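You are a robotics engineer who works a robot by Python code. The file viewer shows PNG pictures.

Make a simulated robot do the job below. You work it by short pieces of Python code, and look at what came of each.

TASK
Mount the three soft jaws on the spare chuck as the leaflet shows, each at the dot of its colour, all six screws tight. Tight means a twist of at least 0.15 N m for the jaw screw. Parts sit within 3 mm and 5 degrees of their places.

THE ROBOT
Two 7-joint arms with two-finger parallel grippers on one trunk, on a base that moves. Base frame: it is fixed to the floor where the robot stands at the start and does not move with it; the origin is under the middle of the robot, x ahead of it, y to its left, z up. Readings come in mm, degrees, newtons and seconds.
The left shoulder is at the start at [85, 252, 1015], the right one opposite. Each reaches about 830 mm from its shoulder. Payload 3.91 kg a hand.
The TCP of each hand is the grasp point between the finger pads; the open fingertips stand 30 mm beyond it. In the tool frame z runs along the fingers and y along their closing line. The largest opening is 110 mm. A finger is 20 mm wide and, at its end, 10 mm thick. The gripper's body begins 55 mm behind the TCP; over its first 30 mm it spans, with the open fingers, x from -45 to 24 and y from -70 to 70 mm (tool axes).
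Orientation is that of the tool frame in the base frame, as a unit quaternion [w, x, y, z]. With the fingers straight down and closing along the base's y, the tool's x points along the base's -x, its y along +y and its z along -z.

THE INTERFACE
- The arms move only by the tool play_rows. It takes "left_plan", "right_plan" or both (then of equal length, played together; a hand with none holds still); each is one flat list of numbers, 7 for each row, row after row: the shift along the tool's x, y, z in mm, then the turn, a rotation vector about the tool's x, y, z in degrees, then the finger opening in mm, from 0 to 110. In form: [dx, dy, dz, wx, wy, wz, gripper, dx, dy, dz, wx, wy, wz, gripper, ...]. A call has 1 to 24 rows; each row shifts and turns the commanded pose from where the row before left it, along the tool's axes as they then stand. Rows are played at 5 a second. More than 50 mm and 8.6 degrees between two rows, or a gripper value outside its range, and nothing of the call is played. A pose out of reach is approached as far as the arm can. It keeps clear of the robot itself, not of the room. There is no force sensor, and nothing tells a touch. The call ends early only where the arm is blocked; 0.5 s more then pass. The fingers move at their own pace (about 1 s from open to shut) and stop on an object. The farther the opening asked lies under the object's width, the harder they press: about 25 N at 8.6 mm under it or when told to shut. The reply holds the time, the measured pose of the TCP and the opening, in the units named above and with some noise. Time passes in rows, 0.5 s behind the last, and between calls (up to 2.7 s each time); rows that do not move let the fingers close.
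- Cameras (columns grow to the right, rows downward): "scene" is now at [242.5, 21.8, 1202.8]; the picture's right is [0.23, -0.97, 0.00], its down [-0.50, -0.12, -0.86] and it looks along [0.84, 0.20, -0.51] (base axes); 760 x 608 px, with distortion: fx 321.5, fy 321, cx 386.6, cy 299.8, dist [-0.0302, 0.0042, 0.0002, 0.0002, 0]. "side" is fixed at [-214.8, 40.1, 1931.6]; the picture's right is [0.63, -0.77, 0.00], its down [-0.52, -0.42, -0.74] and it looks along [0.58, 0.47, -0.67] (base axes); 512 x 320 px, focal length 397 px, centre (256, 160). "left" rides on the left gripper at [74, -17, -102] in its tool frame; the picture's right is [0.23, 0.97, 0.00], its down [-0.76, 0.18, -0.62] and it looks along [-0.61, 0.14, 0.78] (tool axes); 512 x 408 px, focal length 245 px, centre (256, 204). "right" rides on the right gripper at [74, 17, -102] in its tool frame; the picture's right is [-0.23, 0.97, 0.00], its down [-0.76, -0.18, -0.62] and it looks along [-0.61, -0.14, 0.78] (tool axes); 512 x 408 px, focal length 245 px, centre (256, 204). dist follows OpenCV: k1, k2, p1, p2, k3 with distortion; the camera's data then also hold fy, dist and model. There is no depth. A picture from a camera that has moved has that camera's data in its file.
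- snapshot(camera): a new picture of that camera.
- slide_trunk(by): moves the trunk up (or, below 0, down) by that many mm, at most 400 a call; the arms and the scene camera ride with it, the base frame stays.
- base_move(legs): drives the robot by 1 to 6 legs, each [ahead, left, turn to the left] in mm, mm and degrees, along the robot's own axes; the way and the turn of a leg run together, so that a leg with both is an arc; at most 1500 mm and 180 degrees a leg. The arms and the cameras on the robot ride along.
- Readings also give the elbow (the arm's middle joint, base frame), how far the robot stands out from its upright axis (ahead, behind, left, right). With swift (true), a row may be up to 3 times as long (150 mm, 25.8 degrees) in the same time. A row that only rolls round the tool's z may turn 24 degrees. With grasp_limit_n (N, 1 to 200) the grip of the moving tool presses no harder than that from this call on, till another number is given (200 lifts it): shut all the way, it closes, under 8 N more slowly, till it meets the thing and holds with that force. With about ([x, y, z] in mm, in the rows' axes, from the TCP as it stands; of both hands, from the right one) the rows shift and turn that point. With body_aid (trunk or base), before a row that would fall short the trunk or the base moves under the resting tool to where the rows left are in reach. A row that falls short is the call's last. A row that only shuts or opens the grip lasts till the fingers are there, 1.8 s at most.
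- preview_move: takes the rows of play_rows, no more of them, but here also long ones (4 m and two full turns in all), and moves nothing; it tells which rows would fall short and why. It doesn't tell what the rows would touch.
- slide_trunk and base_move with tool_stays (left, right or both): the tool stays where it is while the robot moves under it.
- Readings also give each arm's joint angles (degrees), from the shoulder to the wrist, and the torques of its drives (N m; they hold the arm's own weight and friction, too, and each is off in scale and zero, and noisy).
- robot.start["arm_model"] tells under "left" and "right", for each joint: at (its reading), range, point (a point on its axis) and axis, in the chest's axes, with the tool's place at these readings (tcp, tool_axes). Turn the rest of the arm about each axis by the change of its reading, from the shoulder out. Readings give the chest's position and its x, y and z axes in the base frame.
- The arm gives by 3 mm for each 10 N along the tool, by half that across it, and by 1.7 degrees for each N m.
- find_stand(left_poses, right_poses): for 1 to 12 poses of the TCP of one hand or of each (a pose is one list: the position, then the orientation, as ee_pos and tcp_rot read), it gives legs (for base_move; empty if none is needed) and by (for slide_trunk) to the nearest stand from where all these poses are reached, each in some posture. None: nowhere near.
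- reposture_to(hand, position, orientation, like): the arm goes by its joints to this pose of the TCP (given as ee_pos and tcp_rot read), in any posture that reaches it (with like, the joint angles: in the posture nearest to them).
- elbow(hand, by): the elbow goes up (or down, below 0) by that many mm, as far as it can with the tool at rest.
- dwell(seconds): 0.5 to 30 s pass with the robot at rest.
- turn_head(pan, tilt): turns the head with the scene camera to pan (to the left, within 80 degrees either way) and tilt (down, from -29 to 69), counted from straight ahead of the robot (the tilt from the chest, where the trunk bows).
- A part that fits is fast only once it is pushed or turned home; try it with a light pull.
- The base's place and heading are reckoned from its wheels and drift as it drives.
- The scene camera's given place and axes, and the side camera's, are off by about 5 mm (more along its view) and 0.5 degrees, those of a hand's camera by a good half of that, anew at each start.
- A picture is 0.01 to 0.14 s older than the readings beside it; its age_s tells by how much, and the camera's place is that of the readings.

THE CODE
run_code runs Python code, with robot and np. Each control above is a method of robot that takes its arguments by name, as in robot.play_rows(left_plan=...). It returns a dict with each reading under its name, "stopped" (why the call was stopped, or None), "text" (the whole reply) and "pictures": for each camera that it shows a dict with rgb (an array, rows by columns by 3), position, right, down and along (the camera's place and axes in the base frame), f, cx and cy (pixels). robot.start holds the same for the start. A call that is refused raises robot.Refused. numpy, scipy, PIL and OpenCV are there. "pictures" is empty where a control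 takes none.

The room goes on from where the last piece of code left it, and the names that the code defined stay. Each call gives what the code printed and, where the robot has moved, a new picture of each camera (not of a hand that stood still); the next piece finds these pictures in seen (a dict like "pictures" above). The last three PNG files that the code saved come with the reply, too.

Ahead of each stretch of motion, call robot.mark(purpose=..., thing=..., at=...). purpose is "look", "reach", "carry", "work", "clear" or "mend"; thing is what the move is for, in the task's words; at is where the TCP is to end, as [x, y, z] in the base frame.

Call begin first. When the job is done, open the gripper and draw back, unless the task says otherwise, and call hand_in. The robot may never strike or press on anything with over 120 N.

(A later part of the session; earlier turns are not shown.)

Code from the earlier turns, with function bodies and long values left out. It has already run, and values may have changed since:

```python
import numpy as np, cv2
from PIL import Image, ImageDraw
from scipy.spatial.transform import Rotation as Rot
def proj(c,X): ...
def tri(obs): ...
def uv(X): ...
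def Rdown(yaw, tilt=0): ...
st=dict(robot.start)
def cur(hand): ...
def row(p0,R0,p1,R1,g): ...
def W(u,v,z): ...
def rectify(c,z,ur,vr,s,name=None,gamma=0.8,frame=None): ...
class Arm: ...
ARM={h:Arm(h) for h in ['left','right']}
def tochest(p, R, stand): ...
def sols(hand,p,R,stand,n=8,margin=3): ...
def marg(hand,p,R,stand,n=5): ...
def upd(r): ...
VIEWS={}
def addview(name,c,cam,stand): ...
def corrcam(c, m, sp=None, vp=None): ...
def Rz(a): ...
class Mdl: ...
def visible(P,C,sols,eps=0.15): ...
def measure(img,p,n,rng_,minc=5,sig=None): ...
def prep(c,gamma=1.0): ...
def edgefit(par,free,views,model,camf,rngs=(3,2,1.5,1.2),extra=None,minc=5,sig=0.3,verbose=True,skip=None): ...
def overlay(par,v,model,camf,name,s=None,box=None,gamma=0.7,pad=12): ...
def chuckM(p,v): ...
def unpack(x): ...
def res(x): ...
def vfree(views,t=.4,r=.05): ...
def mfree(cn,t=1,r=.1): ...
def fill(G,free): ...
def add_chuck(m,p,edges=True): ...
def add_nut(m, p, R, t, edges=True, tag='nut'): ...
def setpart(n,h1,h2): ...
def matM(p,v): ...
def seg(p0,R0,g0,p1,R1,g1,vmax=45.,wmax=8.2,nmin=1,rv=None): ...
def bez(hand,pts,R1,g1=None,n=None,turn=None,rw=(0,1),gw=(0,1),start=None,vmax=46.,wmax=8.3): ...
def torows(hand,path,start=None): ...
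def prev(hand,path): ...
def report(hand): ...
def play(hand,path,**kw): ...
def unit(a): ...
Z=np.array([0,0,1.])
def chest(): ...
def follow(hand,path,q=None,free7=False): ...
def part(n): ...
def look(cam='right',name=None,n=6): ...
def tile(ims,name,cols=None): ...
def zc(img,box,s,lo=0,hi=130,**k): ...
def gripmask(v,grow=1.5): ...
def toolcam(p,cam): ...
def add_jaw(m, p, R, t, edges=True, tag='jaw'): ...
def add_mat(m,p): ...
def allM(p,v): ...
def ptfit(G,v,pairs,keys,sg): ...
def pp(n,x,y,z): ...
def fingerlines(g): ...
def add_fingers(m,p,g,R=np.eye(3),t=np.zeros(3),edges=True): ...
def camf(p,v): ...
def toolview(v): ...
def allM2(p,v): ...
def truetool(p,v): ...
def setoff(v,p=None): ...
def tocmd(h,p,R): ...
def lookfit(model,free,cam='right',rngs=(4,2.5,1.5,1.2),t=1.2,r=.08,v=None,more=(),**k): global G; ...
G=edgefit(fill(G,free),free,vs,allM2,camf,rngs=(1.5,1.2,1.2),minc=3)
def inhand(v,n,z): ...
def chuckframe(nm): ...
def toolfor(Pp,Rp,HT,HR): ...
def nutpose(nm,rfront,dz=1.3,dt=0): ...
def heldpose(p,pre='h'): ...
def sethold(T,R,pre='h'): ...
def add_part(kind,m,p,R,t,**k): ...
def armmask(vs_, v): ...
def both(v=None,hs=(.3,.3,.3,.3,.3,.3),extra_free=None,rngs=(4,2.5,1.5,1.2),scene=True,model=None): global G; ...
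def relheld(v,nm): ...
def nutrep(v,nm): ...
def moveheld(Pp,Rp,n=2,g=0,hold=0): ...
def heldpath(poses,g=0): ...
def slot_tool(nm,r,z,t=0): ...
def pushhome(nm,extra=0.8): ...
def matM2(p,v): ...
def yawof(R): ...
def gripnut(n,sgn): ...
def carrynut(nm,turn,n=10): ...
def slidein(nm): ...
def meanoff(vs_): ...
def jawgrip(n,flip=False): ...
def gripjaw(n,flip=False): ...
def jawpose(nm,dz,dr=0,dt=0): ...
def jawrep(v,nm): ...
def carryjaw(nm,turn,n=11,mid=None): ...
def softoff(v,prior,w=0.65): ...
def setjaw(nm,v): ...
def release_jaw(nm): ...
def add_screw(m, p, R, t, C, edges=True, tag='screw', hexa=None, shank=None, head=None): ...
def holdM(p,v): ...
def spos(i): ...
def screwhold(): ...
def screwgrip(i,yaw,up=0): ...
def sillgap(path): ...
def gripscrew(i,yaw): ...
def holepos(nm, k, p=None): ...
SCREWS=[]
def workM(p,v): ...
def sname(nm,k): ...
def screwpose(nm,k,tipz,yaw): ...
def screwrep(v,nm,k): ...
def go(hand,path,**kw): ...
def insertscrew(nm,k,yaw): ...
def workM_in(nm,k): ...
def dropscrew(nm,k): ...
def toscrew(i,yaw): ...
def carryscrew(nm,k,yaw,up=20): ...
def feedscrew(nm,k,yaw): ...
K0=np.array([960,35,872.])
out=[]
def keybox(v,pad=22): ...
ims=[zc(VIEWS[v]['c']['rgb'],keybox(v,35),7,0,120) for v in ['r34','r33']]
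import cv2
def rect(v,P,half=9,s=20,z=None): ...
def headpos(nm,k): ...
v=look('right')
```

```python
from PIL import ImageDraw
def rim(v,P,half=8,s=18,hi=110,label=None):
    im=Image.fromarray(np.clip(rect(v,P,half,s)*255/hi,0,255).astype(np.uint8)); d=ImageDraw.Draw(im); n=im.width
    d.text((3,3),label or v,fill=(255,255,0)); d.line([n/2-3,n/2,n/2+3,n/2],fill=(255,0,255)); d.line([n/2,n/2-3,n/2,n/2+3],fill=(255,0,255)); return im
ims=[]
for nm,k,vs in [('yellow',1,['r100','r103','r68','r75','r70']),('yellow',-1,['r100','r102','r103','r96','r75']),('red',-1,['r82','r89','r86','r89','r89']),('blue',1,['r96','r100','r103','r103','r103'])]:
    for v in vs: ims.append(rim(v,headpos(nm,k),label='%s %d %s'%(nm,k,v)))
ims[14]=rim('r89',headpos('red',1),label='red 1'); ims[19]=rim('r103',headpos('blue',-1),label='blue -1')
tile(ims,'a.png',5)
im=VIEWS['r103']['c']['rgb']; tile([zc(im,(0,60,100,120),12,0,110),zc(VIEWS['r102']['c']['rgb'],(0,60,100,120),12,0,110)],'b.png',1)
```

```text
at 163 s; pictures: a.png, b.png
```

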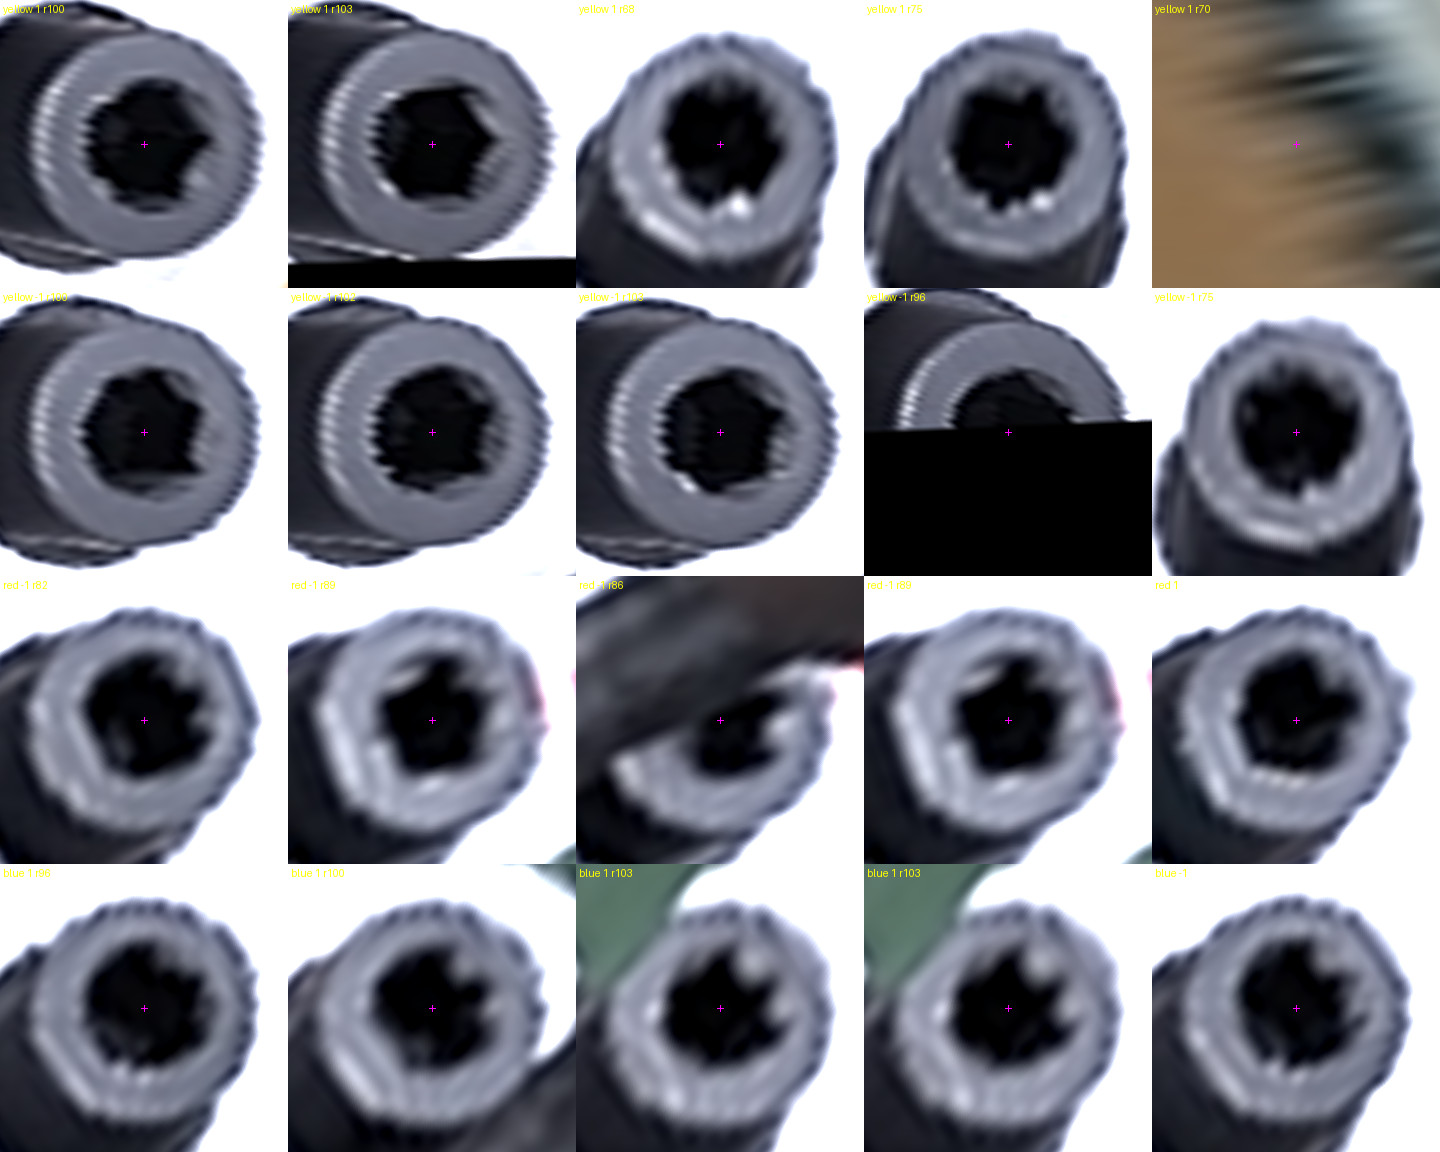

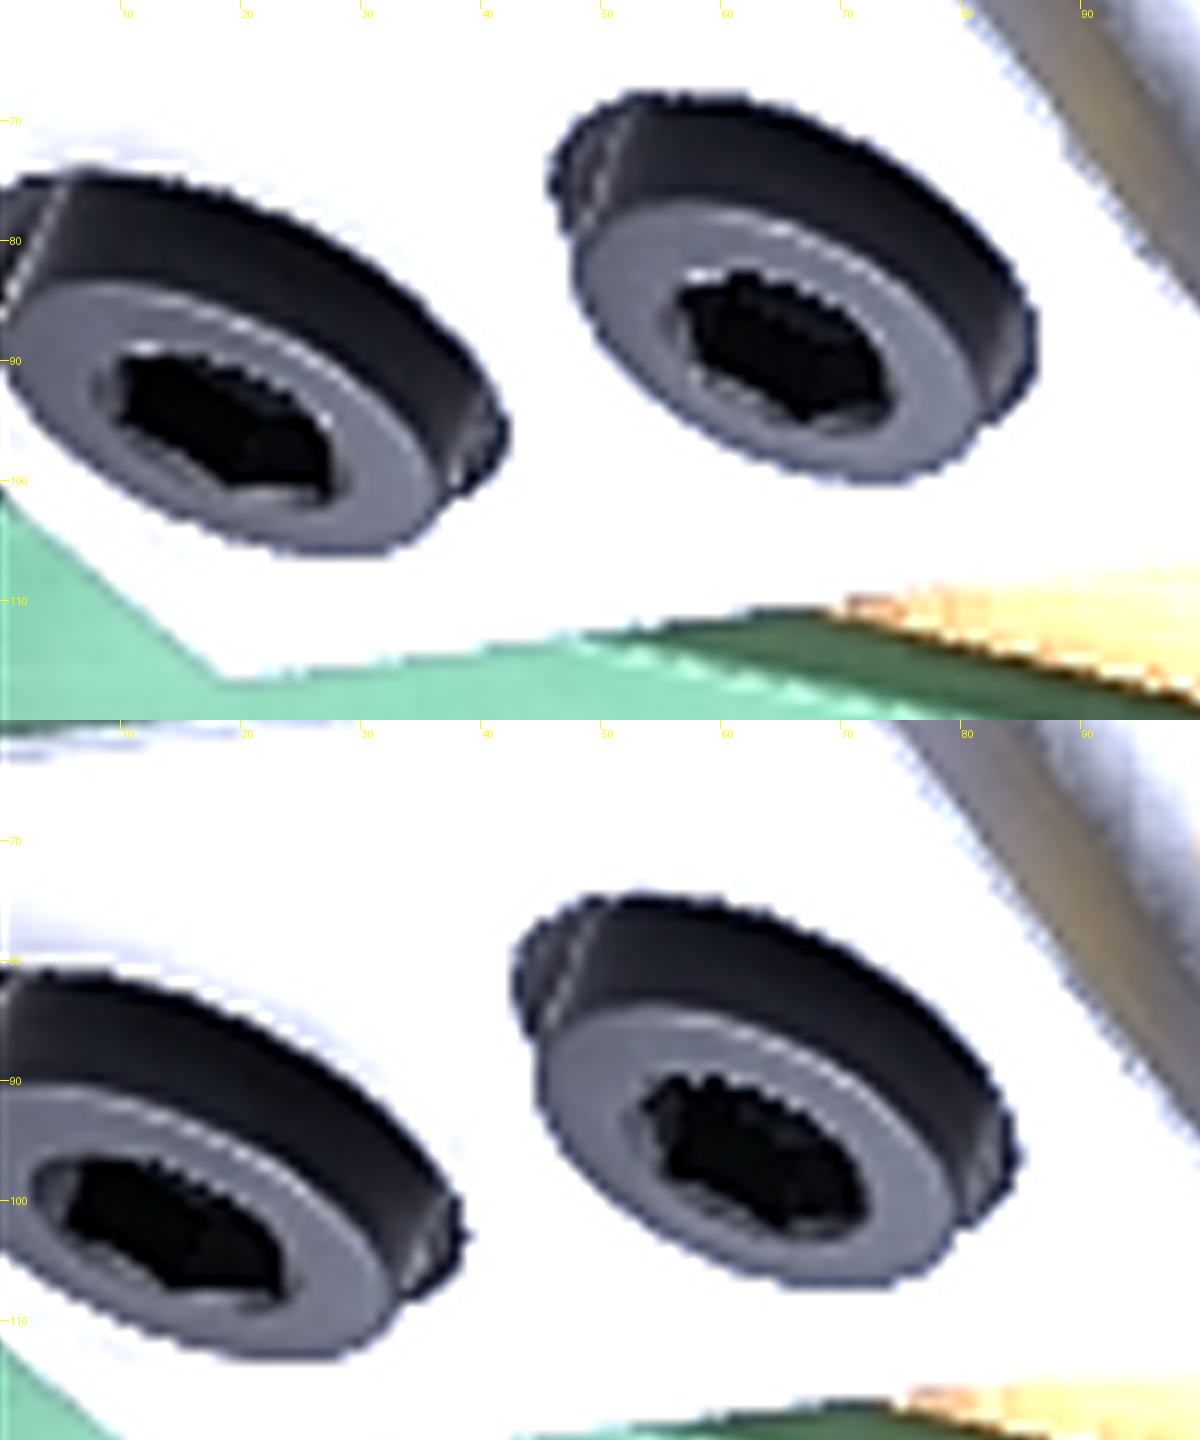

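```python
print(robot.start['text'][:3500]); print('-----'); print(st.get('text','')[:2500]); print({k:v for k,v in st.items() if k not in('text','pictures')})
print(robot.start['arm_model'])
```

```text
clock: 0.0
left_ee_pos: [371.6, 310.3, 1171.0]
left_tcp_rot: [0.0, 0.0, 1.0, 0.001]
left_finger_gap: 110.2
left_joint angles: [28.3, 133.8, 43.5, 101.1, 141.5, -105.6, 39.0]
left_joint torques: [9.86, 6.34, 5.91, -5.05, 0.02, -0.01, 0.0]
left_elbow: [136.4, 478.8, 1257.0]
right_ee_pos: [425.1, -76.5, 1133.7]
right_tcp_rot: [0.0, 0.001, 1.0, 0.001]
right_finger_gap: 110.1
right_joint angles: [153.6, 20.5, -71.7, 91.2, -59.6, 115.2, -97.8]
right_joint torques: [15.1, 0.43, 6.99, -3.49, 0.05, -0.02, -0.05]
right_elbow: [363.8, -339.9, 1176.2]
trunk travel left (down, up): [-275.0, 239.0]
robot x, y, heading: [-0.2, 1.4, 0.0]
stands out: [473.0, 319.0, 559.0, 414.0]
chest position: [68.4, 0.7, 1026.9]
chest axes: [[0.82, 0.0, -0.5723], [0.0, 1.0, 0.0], [0.5723, 0.0, 0.82]]
head pan, tilt: [13.5, 30.6]
-----
clock: 0.0
left_ee_pos: [371.6, 310.3, 1171.0]
left_tcp_rot: [0.0, 0.0, 1.0, 0.001]
left_finger_gap: 110.2
left_joint angles: [28.3, 133.8, 43.5, 101.1, 141.5, -105.6, 39.0]
left_joint torques: [9.86, 6.34, 5.91, -5.05, 0.02, -0.01, 0.0]
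left_elbow: [136.4, 478.8, 1257.0]
right_ee_pos: [425.1, -76.5, 1133.7]
right_tcp_rot: [0.0, 0.001, 1.0, 0.001]
right_finger_gap: 110.1
right_joint angles: [153.6, 20.5, -71.7, 91.2, -59.6, 115.2, -97.8]
right_joint torques: [15.1, 0.43, 6.99, -3.49, 0.05, -0.02, -0.05]
right_elbow: [363.8, -339.9, 1176.2]
trunk travel left (down, up): [-275.0, 239.0]
robot x, y, heading: [-0.2, 1.4, 0.0]
stands out: [473.0, 319.0, 559.0, 414.0]
chest position: [68.4, 0.7, 1026.9]
chest axes: [[0.82, 0.0, -0.5723], [0.0, 1.0, 0.0], [0.5723, 0.0, 0.82]]
head pan, tilt: [13.5, 30.6]
{'stopped': None, 'clock': 163.2, 'left_ee_pos': [117.8, 247.0, 1171.2], 'left_tcp_rot': [0.0, -0.613, 0.79, 0.001], 'left_finger_gap': 110.2, 'left_joint angles': [28.1, 133.6, 43.5, 101.4, 141.3, -105.5, 39.1], 'left_joint torques': [9.62, 6.58, 5.92, -4.9, 0.03, -0.04, -0.02], 'left_elbow': [-103.6, 59.6, 1256.2], 'right_ee_pos': [717.8, 186.7, 1001.8], 'right_tcp_rot': [0.196, -0.445, 0.866, 0.114], 'right_finger_gap': 24.4, 'right_joint angles': [145.8, 60.9, -82.4, 127.6, -92.2, 101.6, -94.6], 'right_joint torques': [10.82, -3.72, 6.87, -3.32, -0.51, -0.05, 0.02], 'right_elbow': [899.7, -73.6, 1086.5], 'trunk travel left (down, up)': [-276.0, 239.0], 'robot x, y, heading': [321.6, -189.6, 75.7], 'stands out': [491.0, 319.0, 560.0, 594.0], 'chest position': [342.2, -125.0, 1027.2], 'chest axes': [[0.2051, 0.7947, -0.5713], [-0.9683, 0.25, 0.0001], [0.1428, 0.5531, 0.8208]], 'head pan, tilt': [-51.9, 36.1], 'arm_model': {'left': {'at': [28.29, 133.79, 43.48, 101.14, 141.45, -105.62, 39.04], 'range': [[-66.0, 170.0], [-23.0, 147.0], [-147.0, 147.0], [2.0, 144.0], [-164.0, 164.0], [-115.0, 115.0], [-172.0, 172.0]], 'point': [[20.0, 182.0, 0.0], [20.0, 252.0, 0.0], [-12.7, 324.1, 60.8], [-77.0, 478.0, 226.2],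 [-39.2, 436.8, 312.5], [56.8, 310.1, 448.0], [88.2, 310.1, 402.9]], 'axis': [[0.0, -1.0, 0.0], [0.8806, 0.0, 0.4739], [0.328, -0.7219, -0.6094], [0.8541, 0.5022, -0.1352], [-0.4594, 0.6067, -0.6488], [-0.5161, -0.7768, -0.361], [-0.5726, -0.0006, 0.8199]], 'slides': [False, False, False, False, False, False, False], 'tcp': [165.5, 310.2, 292.2], 'tool_axes': [[-0.8199, 0.0, -0.5726], [-0.0003, 1.0, 0.0005], [0.5726, 0.0006, -0.8199]]}, 'right': {'at': [153.62, 20.52, -71.68, 91.19, -59.55, 115.16, -97.76], 'range': [[-66.0, 170.0], [-23.0, 147.0], [-147.0, 147.0], [2.0, 144.0], [-164.0, 164.0], [-115.0, 115.0], [-172.0, 172.0]], 'point': [[20.0, -182.0, 0.0], [20.0, -252.0, 0.0], [61.6, -287.0, 83.8], [154.5, -342.0, 292.4], [152.9, -263.8, 359.1], [123.1, -76.6, 446.9], [154.6, -76.6, 401.8]], 'axis': [[0.0, -1.0, 0.0], [0.8959, 0.0, -0.4443], [0.4162, -0.3505, 0.839], [-0.8994, -0.2944, 0.3231], [-0.1424, 0.8962, 0.4203], [-0.8121, 0.137, -0.5672], [0.5727, 0.001, -0.8197]], 'slides': [False, False, False, False, False, False, False], 'tcp': [232.0, -76.4, 291.2], 'tool_axes': [[-0.8197, 0.0019, -0.5727], [0.001, 1.0, 0.0019], [0.5727, 0.001, -0.8197]]}}, "right joints allow a turn about the tool's z of": [260.0, -70.0], 'stopped in row 16 (right hand)': 'the arm was blocked; the commanded pose is now the measured one', 'right hand out of reach, approached as far as the arm can': 'row 9 (row 9: joint 1, 6 at its end (1 is at the shoulder); short by 26.0 mm and 2.0 degrees)'}
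{'left': {'at': [28.29, 133.79, 43.48, 101.14, 141.45, -105.62, 39.04], 'range': [[-66.0, 170.0], [-23.0, 147.0], [-147.0, 147.0], [2.0, 144.0], [-164.0, 164.0], [-115.0, 115.0], [-172.0, 172.0]], 'point': [[20.0, 182.0, 0.0], [20.0, 252.0, 0.0], [-12.7, 324.1, 60.8], [-77.0, 478.0, 226.2], [-39.2, 436.8, 312.5], [56.8, 310.1, 448.0], [88.2, 310.1, 402.9]], 'axis': [[0.0, -1.0, 0.0], [0.8806, 0.0, 0.4739], [0.328, -0.7219, -0.6094], [0.8541, 0.5022, -0.1352], [-0.4594, 0.6067, -0.6488], [-0.5161, -0.7768, -0.361], [-0.5726, -0.0006, 0.8199]], 'slides': [False, False, False, False, False, False, False], 'tcp': [165.5, 310.2, 292.2], 'tool_axes': [[-0.8199, 0.0, -0.5726], [-0.0003, 1.0, 0.0005], [0.5726, 0.0006, -0.8199]]}, 'right': {'at': [153.62, 20.52, -71.68, 91.19, -59.55, 115.16, -97.76], 'range': [[-66.0, 170.0], [-23.0, 147.0], [-147.0, 147.0], [2.0, 144.0], [-164.0, 164.0], [-115.0, 115.0], [-172.0, 172.0]], 'point': [[20.0, -182.0, 0.0], [20.0, -252.0, 0.0], [61.6, -287.0, 83.8], [154.5, -342.0, 292.4], [152.9, -263.8, 359.1], [123.1, -76.6, 446.9], [154.6, -76.6, 401.8]], 'axis': [[0.0, -1.0, 0.0], [0.8959, 0.0, -0.4443], [0.4162, -0.3505, 0.839], [-0.8994, -0.2944, 0.3231], [-0.1424, 0.8962, 0.4203], [-0.8121, 0.137, -0.5672], [0.5727, 0.001, -0.8197]], 'slides': [False, False, False, False, False, False, False], 'tcp': [232.0, -76.4, 291.2], 'tool_axes': [[-0.8197, 0.0019, -0.5727], [0.001, 1.0, 0.0019], [0.5727, 0.001, -0.8197]]}}
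at 163 s; pictures: none, as the robot has not moved
```

```python
def add_key(m,p,R,t,C,edges=True,tag='key',inner=False):
    # origin: where the axes of the two arms meet; long arm along -x, short arm along +z, flats at +-y
    L,S,rb,af=p['kL'],p['kS'],p['kR'],p['kaf']; rc=af/np.sqrt(3); Cl=R.T@(C-t)
    H=np.array([(np.cos(a)*rc,np.sin(a)*rc) for a in np.radians(np.arange(6)*60)])   # (in plane, normal)
    m.cur=tag
    m.frame(R,t); m.prism([tuple(h*.98) for h in H],rb*.5,S)
    Rl=np.array([[0,0,1.],[0,1,0],[-1,0,0]]).T; m.frame(R@Rl,t); m.prism([tuple(h*.98) for h in H],rb*.5,L)
    if not edges: return
    for Rr,ln,nm in ((np.eye(3),S,'S'),(Rl,L,'L')):
        m.frame(R@Rr,t); c=Rr.T@Cl; m.cur=tag+nm
        N=np.array([(np.cos(a),np.sin(a)) for a in np.radians(np.arange(6)*60+30)]); front=(N@c[:2]-af/2)>0
        for i in range(6):
            if front[i]!=front[i-1] or (inner and front[i]): m.line([*H[i],rb+1],[*H[i],ln-.7],max(4,int((ln-rb)/2.2)),.02)
        m.cur=tag+nm+'e'
        for i in range(6):
            if front[i]!=(c[2]>ln): m.line([*H[i],ln],[*H[(i+1)%6],ln],2,.3)
    m.frame(R,t); m.cur=tag+'B'
    def bp(th,h): return np.array([-rb+(rb+h[0])*np.cos(th),h[1],rb-(rb+h[0])*np.sin(th)])
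    for th in np.radians([15,30,45,60,75]):
        o=bp(th,(0,0)); e1=np.array([np.cos(th),0,-np.sin(th)]); c=np.array([(Cl-o)@e1,(Cl-o)[1]]); front=(N@c-af/2)>0
        for i in range(6):
            if front[i]!=front[i-1]: m.line(bp(th-.05,H[i]),bp(th+.05,H[i]),1,.5)
def keyrest(p=None):
    p=p or G; x=unit(p['ka']); z=unit(p['ka']+90); R=np.array([x,np.cross(z,x),z]).T
    return np.array([p['kx'],p['ky'],p['kz']]),R
def add_rests(m,p):
    m.frame(Rz(p['ma']),[p['mx'],p['my'],p['matz']]); m.cur='rest'; h=p['qh']
    for a,b in ((p['qa'],p['qb']),(p['qc'],p['qd'])):
        c,d=p['qe'],p['qf']; m.box(a,b,c,d,0,h)
        for z in (0,h):
            for x in (a,b): m.line([x,c,z],[x,d,z],12,.06)
            for y in (c,d): m.line([a,y,z],[b,y,z],4,.2)
        for x in (a,b): m.line([x,d,0],[x,d,h],3,.25)
ONREST=[True]
def restM(p,v):
    m=Mdl(); add_mat(m,p); add_rests(m,p); C=camf(p,v)['position']
    if ONREST[0]: t,R=keyrest(p); add_key(m,p,R,t,C)
    return m.done()
# rough points
def tw(obs): return tri([(camf(G,v),u_) for v,u_ in obs])
for nm,obs in dict(tip=[('r5',(174.5,182)),('r25',(426.5,134)),('r34',(177,206)),('r4',(180,170.5))],
   restA=[('r5',(102,13.3)),('r34',(49,182)),('r4',(116,13.5))],restB=[('r5',(112,33.5)),('r34',(59,182.5)),('r4',(125.5,32))],
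   restC=[('r5',(179.5,166)),('r34',(167,194.5))],restD=[('r5',(188,185)),('r34',(186,196.5)),('r25',(412,124))],end=[('r4',(28.5,18.5)),('r34',(52,226.5)),('r33',(71.5,204))]).items():
    X=tw(obs); X=X[0] if isinstance(X,tuple) else X; print(nm,X,Rz(G['ma']).T@(X-[G['mx'],G['my'],G['matz']]))
```

```text
tip [982.79  69.77 873.08] [91.07 51.07 15.62]
restA [900.36  53.29 868.89] [ 7.19 56.66 11.43]
restB [907.24  55.97 869.91] [14.53 57.45 12.45]
restC [974.28  72.9  868.15] [83.67 56.32 10.69]
restD [986.81  77.15 869.69] [96.87 57.15 12.23]
end [902.58  15.95 875.22] [-0.41 20.03 17.76]
at 163 s; pictures: none, as the robot has not moved
```

```python
o=np.array([G['mx'],G['my'],G['matz']])+Rz(G['ma'])@np.array([91,19.5,15])
G.update(kx=o[0],ky=o[1],kz=o[2],ka=15.1,kL=92.,kS=32.,kR=7.,kaf=6.,qa=7.,qb=14.5,qc=84.,qd=97.,qe=13.,qf=57.,qh=12.)
vs=['r5','r4','r25','r24','r34','r33','r2','r7']
for v in vs: VIEWS[v].setdefault('mask',gripmask(v))
fr={k:(None,3) for k in 'kx ky kz ka kL kS kR qa qb qc qd qe qf qh'.split()}
G=edgefit(fill(G,fr),fr,vs,restM,camf,rngs=(4,3,2,1.5),minc=3,verbose=2)
fr.update(vfree(vs,.8,.06)); fr['kaf']=(6,.3)
G=edgefit(fill(G,fr),fr,vs,restM,camf,rngs=(2,1.5,1.2,1.2),minc=3,verbose=1)
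tile([overlay(G,v,restM,camf,None,box=keybox(v,30),s=5,gamma=.6) for v in ['r4','r34','r25','r24']],'a.png',2)
```

```text
Traceback (most recent call last):
  File "code114", line 6, in <module>
    G=edgefit(fill(G,fr),fr,vs,restM,camf,rngs=(4,3,2,1.5),minc=3,verbose=2)
IndexError: index 415 is out of bounds for axis 0 with size 415
at 163 s; pictures: none, as the robot has not moved
```

```python
FC={}
def add_key(m,p,R,t,C,v=None,edges=True,tag='key',inner=False,hide=0.):
    # origin: where the axes of the two arms meet; long arm along -x, short arm along +z, flats at +-y
    L,S,rb,af=p['kL'],p['kS'],p['kR'],p['kaf']; rc=af/np.sqrt(3); Cl=FC.setdefault((v,tag),R.T@(C-t))
    H=np.array([(np.cos(a)*rc,np.sin(a)*rc) for a in np.radians(np.arange(6)*60)])   # (in plane, normal)
    N=np.array([(np.cos(a),np.sin(a)) for a in np.radians(np.arange(6)*60+30)])
    m.cur=tag
    m.frame(R,t); m.prism([tuple(h*.98) for h in H],rb*.7,S)
    Rl=np.array([[0,0,1.],[0,1,0],[-1,0,0]]).T; m.frame(R@Rl,t); m.prism([tuple(h*.98) for h in H],rb*.7,L)
    if not edges: return
    for Rr,ln,nm,n,l0 in ((np.eye(3),S,'S',14,32),(Rl,L,'L',36,92)):
        m.frame(R@Rr,t); c=Rr.T@Cl; m.cur=tag+nm; front=(N@c[:2]-3)>0
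        for i in range(6):
            if front[i]!=front[i-1] or (inner and front[i]): m.line([*H[i],rb+1],[*H[i],ln-.7-(hide if nm=='S' else 0)],n,.02)
        m.cur=tag+nm+'e'
        if hide and nm=='S': continue
        for i in range(6):
            if front[i]!=(c[2]>l0): m.line([*H[i],ln],[*H[(i+1)%6],ln],2,.3)
    m.frame(R,t); m.cur=tag+'B'
    def bp(th,h,rb=rb): return np.array([-rb+(rb+h[0])*np.cos(th),h[1],rb-(rb+h[0])*np.sin(th)])
    for th in np.radians([15,30,45,60,75]):
        o=bp(th,(0,0),7.); e1=np.array([np.cos(th),0,-np.sin(th)]); c=np.array([(Cl-o)@e1,(Cl-o)[1]]); front=(N@c-3)>0
        for i in range(6):
            if front[i]!=front[i-1]: m.line(bp(th-.1,H[i]),bp(th+.1,H[i]),2,.25)
def restM(p,v):
    m=Mdl(); add_mat(m,p); add_rests(m,p); C=camf(p,v)['position']
    if ONREST[0]: t,R=keyrest(p); add_key(m,p,R,t,C,v)
    return m.done()
fr={k:(None,3) for k in 'kx ky kz ka kL kS kR qa qb qc qd qe qf qh'.split()}
G=edgefit(fill(G,fr),fr,vs,restM,camf,rngs=(4,3,2,1.5),minc=3,verbose=2)
fr.update(vfree(vs,.8,.06)); fr['kaf']=(6,.3); FC.clear()
G=edgefit(fill(G,fr),fr,vs,restM,camf,rngs=(2,1.5,1.2,1.2),minc=3,verbose=1)
tile([overlay(G,v,restM,camf,None,box=keybox(v,30),s=5,gamma=.6) for v in ['r4','r34','r25','r24']],'a.png',2)
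```

```text
n {'r5': 240, 'r4': 244, 'r25': 162, 'r24': 227, 'r34': 217, 'r33': 167, 'r2': 254, 'r7': 238} med|r|px 0.25
kx=991.30(0.04), ky=38.46(0.07), kz=873.13(0.05), ka=14.96(0.05), kL=91.69(0.07), kS=32.74(0.09), kR=10.12(0.14), qa=7.13(0.03), qb=14.05(0.03), qc=83.49(0.05), qd=96.86(0.05), qe=13.69(0.23), qf=57.00(0.04), qh=11.76(0.06)
n {'r5': 240, 'r4': 247, 'r25': 162, 'r24': 230, 'r34': 217, 'r33': 171, 'r2': 253, 'r7': 242} med|r|px 0.15
kx=990.94(0.09), ky=38.03(0.11), kz=872.49(0.10), ka=15.13(0.05), kL=92.37(0.10), kS=32.82(0.09), kR=10.11(0.14), qa=5.99(0.07), qb=13.16(0.06), qc=82.82(0.08), qd=96.42(0.10), qe=13.97(0.20), qf=56.93(0.09), qh=11.24(0.08), kaf=5.88(0.02)
at 163 s; pictures: none, as the robot has not moved
```

```python
tile([overlay(G,v,restM,camf,None,box=keybox(v,30),s=5,gamma=.6) for v in ['r4','r34','r25','r24']],'k.png',2)
print({v:np.round([G['_%s_%d'%(v,i)] for i in range(3)],2) for v in vs})
```

```text
{'r5': array([-0.74, -1.16,  0.65]), 'r4': array([ 0.47, -0.6 ,  0.58]), 'r25': array([-0.13, -2.15,  0.28]), 'r24': array([-0.99, -0.96,  0.25]), 'r34': array([ 1.37, -1.92,  0.17]), 'r33': array([-0.08, -1.1 , -0.01]), 'r2': array([-0.65, -0.91, -0.29]), 'r7': array([-0.03, -1.71,  0.2 ])}
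at 163 s; pictures: none, as the robot has not moved
```

```python
import os
print(os.getcwd(),[(f,os.path.getsize(f),Image.open(f).size) for f in os.listdir('.') if f in('a.png','k.png')])
tile([overlay(G,v,restM,camf,None,box=keybox(v,22),s=5,gamma=.6) for v in ['r4','r25']],'a.png',2)
```

```text
/workdir/runs/start0 [('a.png', 1526797, (2070, 2130)), ('k.png', 1526797, (2070, 2130))]
at 163 s; pictures: a.png
```

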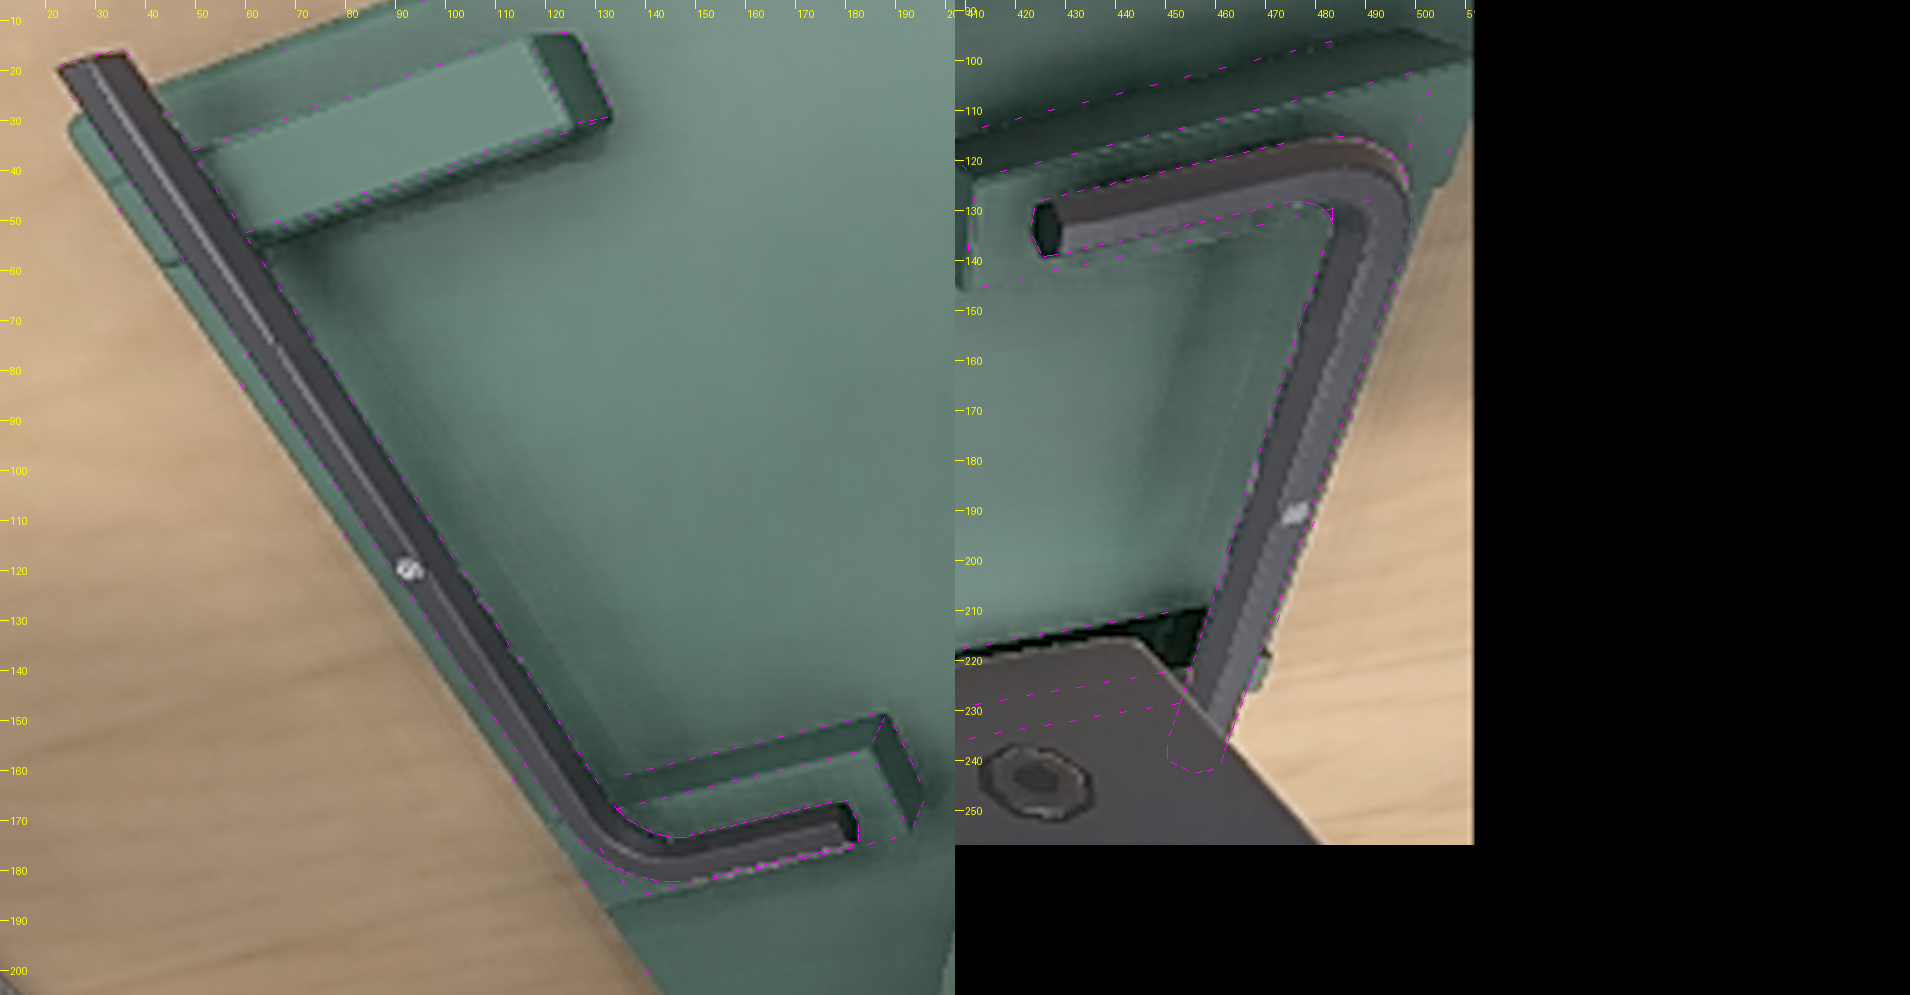

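```python
def chest_at(dh,dz=0,shift=(0,0)):
    pc,Rc=chest(); b=np.array([*st['robot x, y, heading'][:2],0]); return b+Rz(dh)@(pc-b)+[shift[0],shift[1],dz],Rz(dh)@Rc
def sim(hand,path,ch,q):
    A=ARM[hand]; pc,Rc=ch; out=[]; q=np.array(q,float)
    for p,R,*_ in path:
        q,e=A.ik(Rc.T@(p-pc),Rc.T@R,q,margin=1); P=A.fk(q,True)[2]; out.append((q,e,pc+Rc@P[3],pc+Rc@P[5]))
    return out
def margin(hand,q): L=ARM[hand].lim; return np.minimum(q-L[:,0],L[:,1]-q)
Rx=lambda a:Rot.from_euler('x',a,degrees=True).as_matrix()
Ry=lambda a:Rot.from_euler('y',a,degrees=True).as_matrix()
# key frame: x=-long arm, z=short arm, y=-normal (down on the rests)
def rgrip(flip=False,gx=-50.,depth=24.,lean=30):
    # pose of the right tool in the key's frame
    z=np.array([0,np.cos(np.radians(lean)),-np.sin(np.radians(lean))]); x=np.array([-1. if flip else 1.,0,0]); R=np.array([x,np.cross(z,x),z]).T
    return np.array([gx,0,0])-depth*z,R
def lgrip(depth=17.): return np.array([0,0,-depth]),np.eye(3)
def mul(A,B): return A[0]+A[1]@B[0],A[1]@B[1]
def inv(A): return -A[1].T@A[0],A[1].T
def keyho(P,yaw,lean,pitch=0): return np.array(P,float),Rz(yaw)@Ry(-pitch)@Rx(-lean)@Rdown(0)
print(keyrest(), mul(keyrest(),rgrip()), keyho([0,0,0],0,45)[1][:,2], mul(keyho([0,0,0],0,45),rgrip())[1][:,2])
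b=np.array([*st['robot x, y, heading'][:2],0])
for dh in (-28,-36,-44):
  for dz in (0,80):
    ch=chest_at(dh,dz); hd=75.7+dh
    p0,R0=cur('left'); p0=b+Rz(dh)@(p0-b)+Z*dz; R0=Rz(dh)@R0
    K=keyho(b+unit(hd)*470+Z*(1060),hd,45); pl,Rl=mul(K,lgrip())
    o=sim('left',seg(p0,R0,0,pl,Rl,0,20,4),ch,st['left_joint angles']); q=o[-1][0]; print('heading',round(hd),'dz',dz,'left HO',q.round(),'e',max(x[1] for x in o).round(1),'elbow',uv(o[-1][2])[0].round())
    pp,RR=pl,Rl
    for nm,k in [('red',1),('yellow',1),('yellow',-1),('blue',-1),('blue',1),('red',-1)]:
        p=headpos(nm,k)+Z*(50+4); R=Rdown(hd); o=sim('left',seg(pp,RR,0,p,R,0,20,4),ch,q); q=o[-1][0]; pp,RR=p,R
        print('    ',nm,k,q.round(),'e',max(x[1] for x in o).round(1),'min margin',margin('left',q)[:6].min().round(),'elbow',uv(o[-1][2])[0].round())
```

```text
(array([990.94,  38.03, 872.49]), array([[ 0.97,  0.  , -0.26],
       [ 0.26,  0.  ,  0.97],
       [ 0.  , -1.  ,  0.  ]])) (array([939.54,  36.56, 893.28]), array([[ 0.97,  0.23,  0.13],
       [ 0.26, -0.84, -0.48],
       [ 0.  ,  0.5 , -0.87]])) [ 0.   -0.71 -0.71] [ 0.    0.97 -0.26]
heading 48 dz 0 left HO [-13. 146.  70. 104. 149. -49.  53.] e 0.0 elbow [ 307.  237. 1202.]
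     red 1 [-17. 146.  77. 102. 119. -77.  92.] e 171.8 min margin 1.0 elbow [ 315.  241. 1193.]
     yellow 1 [-21. 146.  77.  89. 114. -73. 103.] e 335.1 min margin 1.0 elbow [ 326.  248. 1174.]
     yellow -1 [-21. 146.  77.  90. 114. -74. 100.] e 322.6 min margin 1.0 elbow [ 326.  248. 1174.]
     blue -1 [-24. 146.  77.  84. 115. -81.  85.] e 295.5 min margin 1.0 elbow [ 334.  252. 1159.]
     blue 1 [-26. 146.  77.  81. 114. -82.  82.] e 242.2 min margin 1.0 elbow [ 336.  254. 1154.]
     red -1 [-18. 146.  77.  99. 118. -77.  92.] e 231.5 min margin 1.0 elbow [ 319.  243. 1187.]
heading 48 dz 80 left HO [-17. 146.  63. 111. 146. -38.  49.] e 0.0 elbow [ 318.  245. 1264.]
     red 1 [-27. 146.  77. 108. 109. -75.  98.] e 166.4 min margin 1.0 elbow [ 340.  256. 1226.]
     yellow 1 [-31. 146.  77.  94. 105. -73. 108.] e 330.6 min margin 1.0 elbow [ 346.  259. 1211.]
     yellow -1 [-31. 146.  77.  94. 106. -74. 105.] e 317.9 min margin 1.0 elbow [ 346.  260. 1211.]
     blue -1 [-33. 146.  77.  88. 107. -79.  88.] e 290.0 min margin 1.0 elbow [ 350.  262. 1199.]
     blue 1 [-34. 146.  77.  85. 106. -80.  85.] e 233.7 min margin 1.0 elbow [ 351.  263. 1195.]
     red -1 [-29. 146.  77. 104. 108. -76.  98.] e 223.3 min margin 1.0 elbow [ 342.  257. 1221.]
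heading 40 dz 0 left HO [-13. 146.  70. 104. 149. -49.  53.] e 0.0 elbow [ 378.  225. 1202.]
     red 1 [-26. 146.  86. 106. 116. -89.  88.] e 103.0 min margin 1.0 elbow [ 409.  236. 1156.]
     yellow 1 [-31. 146.  86.  90. 109. -85.  95.] e 261.0 min margin 1.0 elbow [ 419.  241. 1132.]
     yellow -1 [-31. 146.  86.  91. 110. -86.  92.] e 248.1 min margin 1.0 elbow [ 419.  241. 1133.]
     blue -1 [-32. 146.  86.  86. 110. -92.  76.] e 218.7 min margin 1.0 elbow [ 421.  242. 1128.]
     blue 1 [-33. 146.  86.  83. 109. -93.  72.] e 156.1 min margin 1.0 elbow [ 422.  242. 1125.]
     red -1 [-28. 146.  86. 102. 114. -89.  87.] e 146.9 min margin 1.0 elbow [ 412.  238. 1149.]
heading 40 dz 80 left HO [-17. 146.  63. 111. 146. -38.  49.] e 0.0 elbow [ 389.  231. 1264.]
     red 1 [-45. 146.  98. 111. 100. -93.  94.] e 95.1 min margin 1.0 elbow [ 436.  248. 1152.]
     yellow 1 [-46. 146.  98.  93.  95. -90.  99.] e 259.0 min margin 1.0 elbow [ 438.  249. 1144.]
     yellow -1 [-46. 146.  98.  94.  95. -91.  96.] e 245.4 min margin 1.0 elbow [ 438.  249. 1144.]
     blue -1 [-48. 146.  98.  90.  96. -95.  79.] e 214.5 min margin 1.0 elbow [ 438.  249. 1138.]
     blue 1 [-48. 146.  98.  86.  95. -96.  75.] e 147.3 min margin 1.0 elbow [ 439.  249. 1137.]
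     red -1 [-45. 146.  98. 107.  99. -94.  92.] e 137.5 min margin 1.0 elbow [ 437.  249. 1149.]
heading 32 dz 0 left HO [-13. 146.  70. 104. 149. -49.  53.] e 0.0 elbow [ 446.  203. 1202.]
     red 1 [-17. 146.  78. 111. 122. -87.  77.] e 21.9 min margin 1.0 elbow [ 457.  205. 1189.]
     yellow 1 [-24. 146.  78.  89. 115. -84.  82.] e 180.6 min margin 1.0 elbow [ 474.  209. 1162.]
     yellow -1 [-24. 146.  78.  91. 116. -85.  79.] e 166.7 min margin 1.0 elbow [ 474.  209. 1163.]
     blue -1 [-25. 146.  78.  88. 115. -91.  64.] e 134.1 min margin 1.0 elbow [ 478.  210. 1156.]
     blue 1 [-26. 146.  78.  85. 114. -93.  60.] e 61.4 min margin 1.0 elbow [ 480.  211. 1152.]
     red -1 [-19. 146.  78. 106. 120. -87.  76.] e 52.1 min margin 1.0 elbow [ 462.  206. 1183.]
heading 32 dz 80 left HO [-17. 146.  63. 111. 146. -38.  49.] e 0.0 elbow [ 458.  208. 1264.]
     red 1 [-36. 146.  87. 117. 107. -89.  84.] e 13.8 min margin 1.0 elbow [ 498.  215. 1190.]
     yellow 1 [-41. 146.  87.  96. 102. -88.  87.] e 173.3 min margin 1.0 elbow [ 504.  217. 1165.]
     yellow -1 [-41. 146.  87.  97. 103. -88.  85.] e 159.5 min margin 1.0 elbow [ 504.  217. 1167.]
     blue -1 [-41. 146.  87.  94. 103. -93.  67.] e 126.6 min margin 1.0 elbow [ 504.  217. 1167.]
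     blue 1 [-41. 146.  87.  91. 102. -93.  63.] e 49.9 min margin 1.0 elbow [ 504.  217. 1165.]
     red -1 [-37. 146.  87. 112. 106. -90.  82.] e 41.4 min margin 1.0 elbow [ 500.  216. 1183.]
at 163 s; pictures: none, as the robot has not moved
```

```python
rng=np.random.default_rng(1)
def fams(hand,p,R,ch,n=40,mg=8):
    A=ARM[hand]; pc,Rc=ch; out=[]
    for i in range(n):
        q,e=A.ik(Rc.T@(p-pc),Rc.T@R,rng.uniform(A.lim[:,0],A.lim[:,1]),mg,50)
        if e<.5: out.append((q,pc+Rc@A.fk(q,True)[2][3]))
    return sorted(out,key=lambda x:-x[1][2])
for dh in (-36,):
    ch=chest_at(dh); hd=75.7+dh
    for nm,k in [('yellow',1),('red',1)]:
        print(hd,nm)
        for q,el in fams('left',headpos(nm,k)+Z*54,Rdown(hd),ch)[:14]: print('   ',q.round(),uv(el)[0].round())
for dh in (-55,-62,-70):
  for dz in (0,60):
    ch=chest_at(dh,dz); hd=75.7+dh
    p0,R0=cur('left'); p0=b+Rz(dh)@(p0-b)+Z*dz; R0=Rz(dh)@R0
    K=keyho(b+unit(hd)*470+unit(hd+90)*60+Z*(1060),hd,45); pl,Rl=mul(K,lgrip())
    o=sim('left',seg(p0,R0,0,pl,Rl,0,20,4),ch,st['left_joint angles']); q=o[-1][0]; print('heading',round(hd),'dz',dz,'left HO',q.round(),'e',max(x[1] for x in o).round(1),'elbow',uv(o[-1][2])[0].round())
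    pp,RR=pl,Rl
    for nm,k in [('red',1),('yellow',1),('blue',1)]:
        p=headpos(nm,k)+Z*(50+4); R=Rdown(hd); o=sim('left',seg(pp,RR,0,p,R,0,20,4),ch,q); q=o[-1][0]; pp,RR=p,R
        print('    ',nm,k,q.round(),'e',max(x[1] for x in o).round(1),'min margin',margin('left',q)[:6].min().round(),'elbow',uv(o[-1][2])[0].round())
```

```text
39.7 yellow
    [ 162.   -5. -112.   67.  -47.   85. -117.] [ 506.   43. 1204.]
    [ 161.   -4. -111.   67.  -48.   85. -117.] [ 507.   45. 1201.]
    [ 159.   -4. -108.   67.  -51.   87. -116.] [ 510.   50. 1194.]
    [153.  -2. -99.  67. 120. -92.  68.] [ 522.   62. 1169.]
    [147.  -2. -90.  67. 111. -98.  71.] [ 533.   69. 1143.]
    [ 145.   -2.  -86.   67.  -72.  100. -108.] [ 537.   71. 1132.]
    [ 144.   -2.  -84.   67.  106. -102.   72.] [ 539.   71. 1125.]
    [ 141.   -2.  -80.   67.  -78.  104. -107.] [ 543.   71. 1114.]
    [ 139.   -3.  -76.   67.   98. -107.   73.] [ 547.   70. 1103.]
39.7 red
    [ 162.   20. -102.  102.  124.  -85.   77.] [ 442.  168. 1206.]
    [ 162.   20. -102.  102.  124.  -85.   78.] [ 443.  169. 1205.]
    [155.  21. -94. 102. -61.  91. -99.] [ 457.  180. 1176.]
    [ 145.   20.  -82.  102.  112. -100.   85.] [ 478.  186. 1131.]
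    [ 139.   19.  -75.  102.  108. -106.   87.] [ 489.  185. 1104.]
    [139.  19. -75. 102. -72. 106. -92.] [ 490.  185. 1102.]
    [138.  19. -74. 102. -73. 107. -92.] [ 492.  185. 1098.]
    [ 138.   19.  -74.  102.  107. -107.   88.] [ 492.  185. 1098.]
    [ 138.   19.  -74.  102.  107. -107.   88.] [ 492.  185. 1098.]
    [138.  19. -74. 102. -73. 107. -92.] [ 492.  185. 1098.]
heading 21 dz 0 left HO [ -3. 141.  56. 106. 161. -50.  39.] e 0.0 elbow [ 489.  183. 1221.]
     red 1 [ 11. 146.  45. 120. 137. -72.  56.] e 0.0 min margin 1.0 elbow [ 443.  157. 1272.]
     yellow 1 [-19. 146.  73.  95. 119. -86.  67.] e 53.8 min margin 1.0 elbow [ 551.  158. 1180.]
     blue 1 [-25. 136.  79.  96. 112. -98.  52.] e 34.6 min margin 11.0 elbow [ 534.  204. 1141.]
heading 21 dz 60 left HO [ -8. 139.  54. 112. 156. -43.  38.] e 0.0 elbow [ 504.  191. 1259.]
     red 1 [  6. 146.  43. 126. 130. -64.  61.] e 0.0 min margin 1.0 elbow [ 469.  160. 1316.]
     yellow 1 [-34. 146.  83.  99. 108. -90.  72.] e 52.2 min margin 1.0 elbow [ 584.  160. 1176.]
     blue 1 [-39. 133.  90. 101. 103. -99.  56.] e 30.0 min margin 14.0 elbow [ 546.  217. 1144.]
heading 14 dz 0 left HO [ -3. 141.  56. 106. 161. -50.  39.] e 0.0 elbow [ 543.  151. 1221.]
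     red 1 [ 21. 141.  35. 126. 138. -72.  51.] e 0.0 min margin 6.0 elbow [ 449.  163. 1271.]
     yellow 1 [-14. 146.  66. 100. 123. -86.  58.] e 0.0 min margin 1.0 elbow [ 586.  121. 1200.]
     blue 1 [-10. 128.  62. 103. 117. -93.  45.] e 0.0 min margin 19.0 elbow [ 533.  207. 1165.]
heading 14 dz 60 left HO [ -8. 139.  54. 112. 156. -43.  38.] e 0.0 elbow [ 558.  157. 1259.]
     red 1 [ 17. 143.  30. 132. 132. -60.  53.] e 0.0 min margin 4.0 elbow [ 468.  150. 1331.]
     yellow 1 [-16. 146.  60. 105. 120. -78.  60.] e 0.0 min margin 1.0 elbow [ 595.  121. 1247.]
     blue 1 [-12. 127.  55. 108. 114. -84.  46.] e 0.0 min margin 20.0 elbow [ 535.  212. 1215.]
heading 6 dz 0 left HO [ -3. 141.  56. 106. 161. -50.  39.] e 0.0 elbow [ 599.  106. 1221.]
     red 1 [ 30. 128.  31. 132. 133. -80.  51.] e 0.0 min margin 12.0 elbow [ 478.  193. 1230.]
     yellow 1 [  8. 145.  38. 108. 135. -74.  43.] e 0.0 min margin 2.0 elbow [ 564.   97. 1259.]
     blue 1 [ 19. 127.  27. 110. 126. -84.  32.] e 0.0 min margin 20.0 elbow [ 516.  190. 1212.]
heading 6 dz 60 left HO [ -8. 139.  54. 112. 156. -43.  38.] e 0.0 elbow [ 615.  111. 1259.]
     red 1 [ 27. 131.  23. 138. 126. -68.  52.] e 0.0 min margin 6.0 elbow [ 489.  183. 1296.]
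     yellow 1 [  4. 146.  34. 113. 131. -65.  46.] e 0.0 min margin 1.0 elbow [ 581.   91. 1309.]
     blue 1 [ 16. 127.  20. 115. 122. -74.  33.] e 0.0 min margin 20.0 elbow [ 525.  189. 1267.]
at 163 s; pictures: none, as the robot has not moved
```

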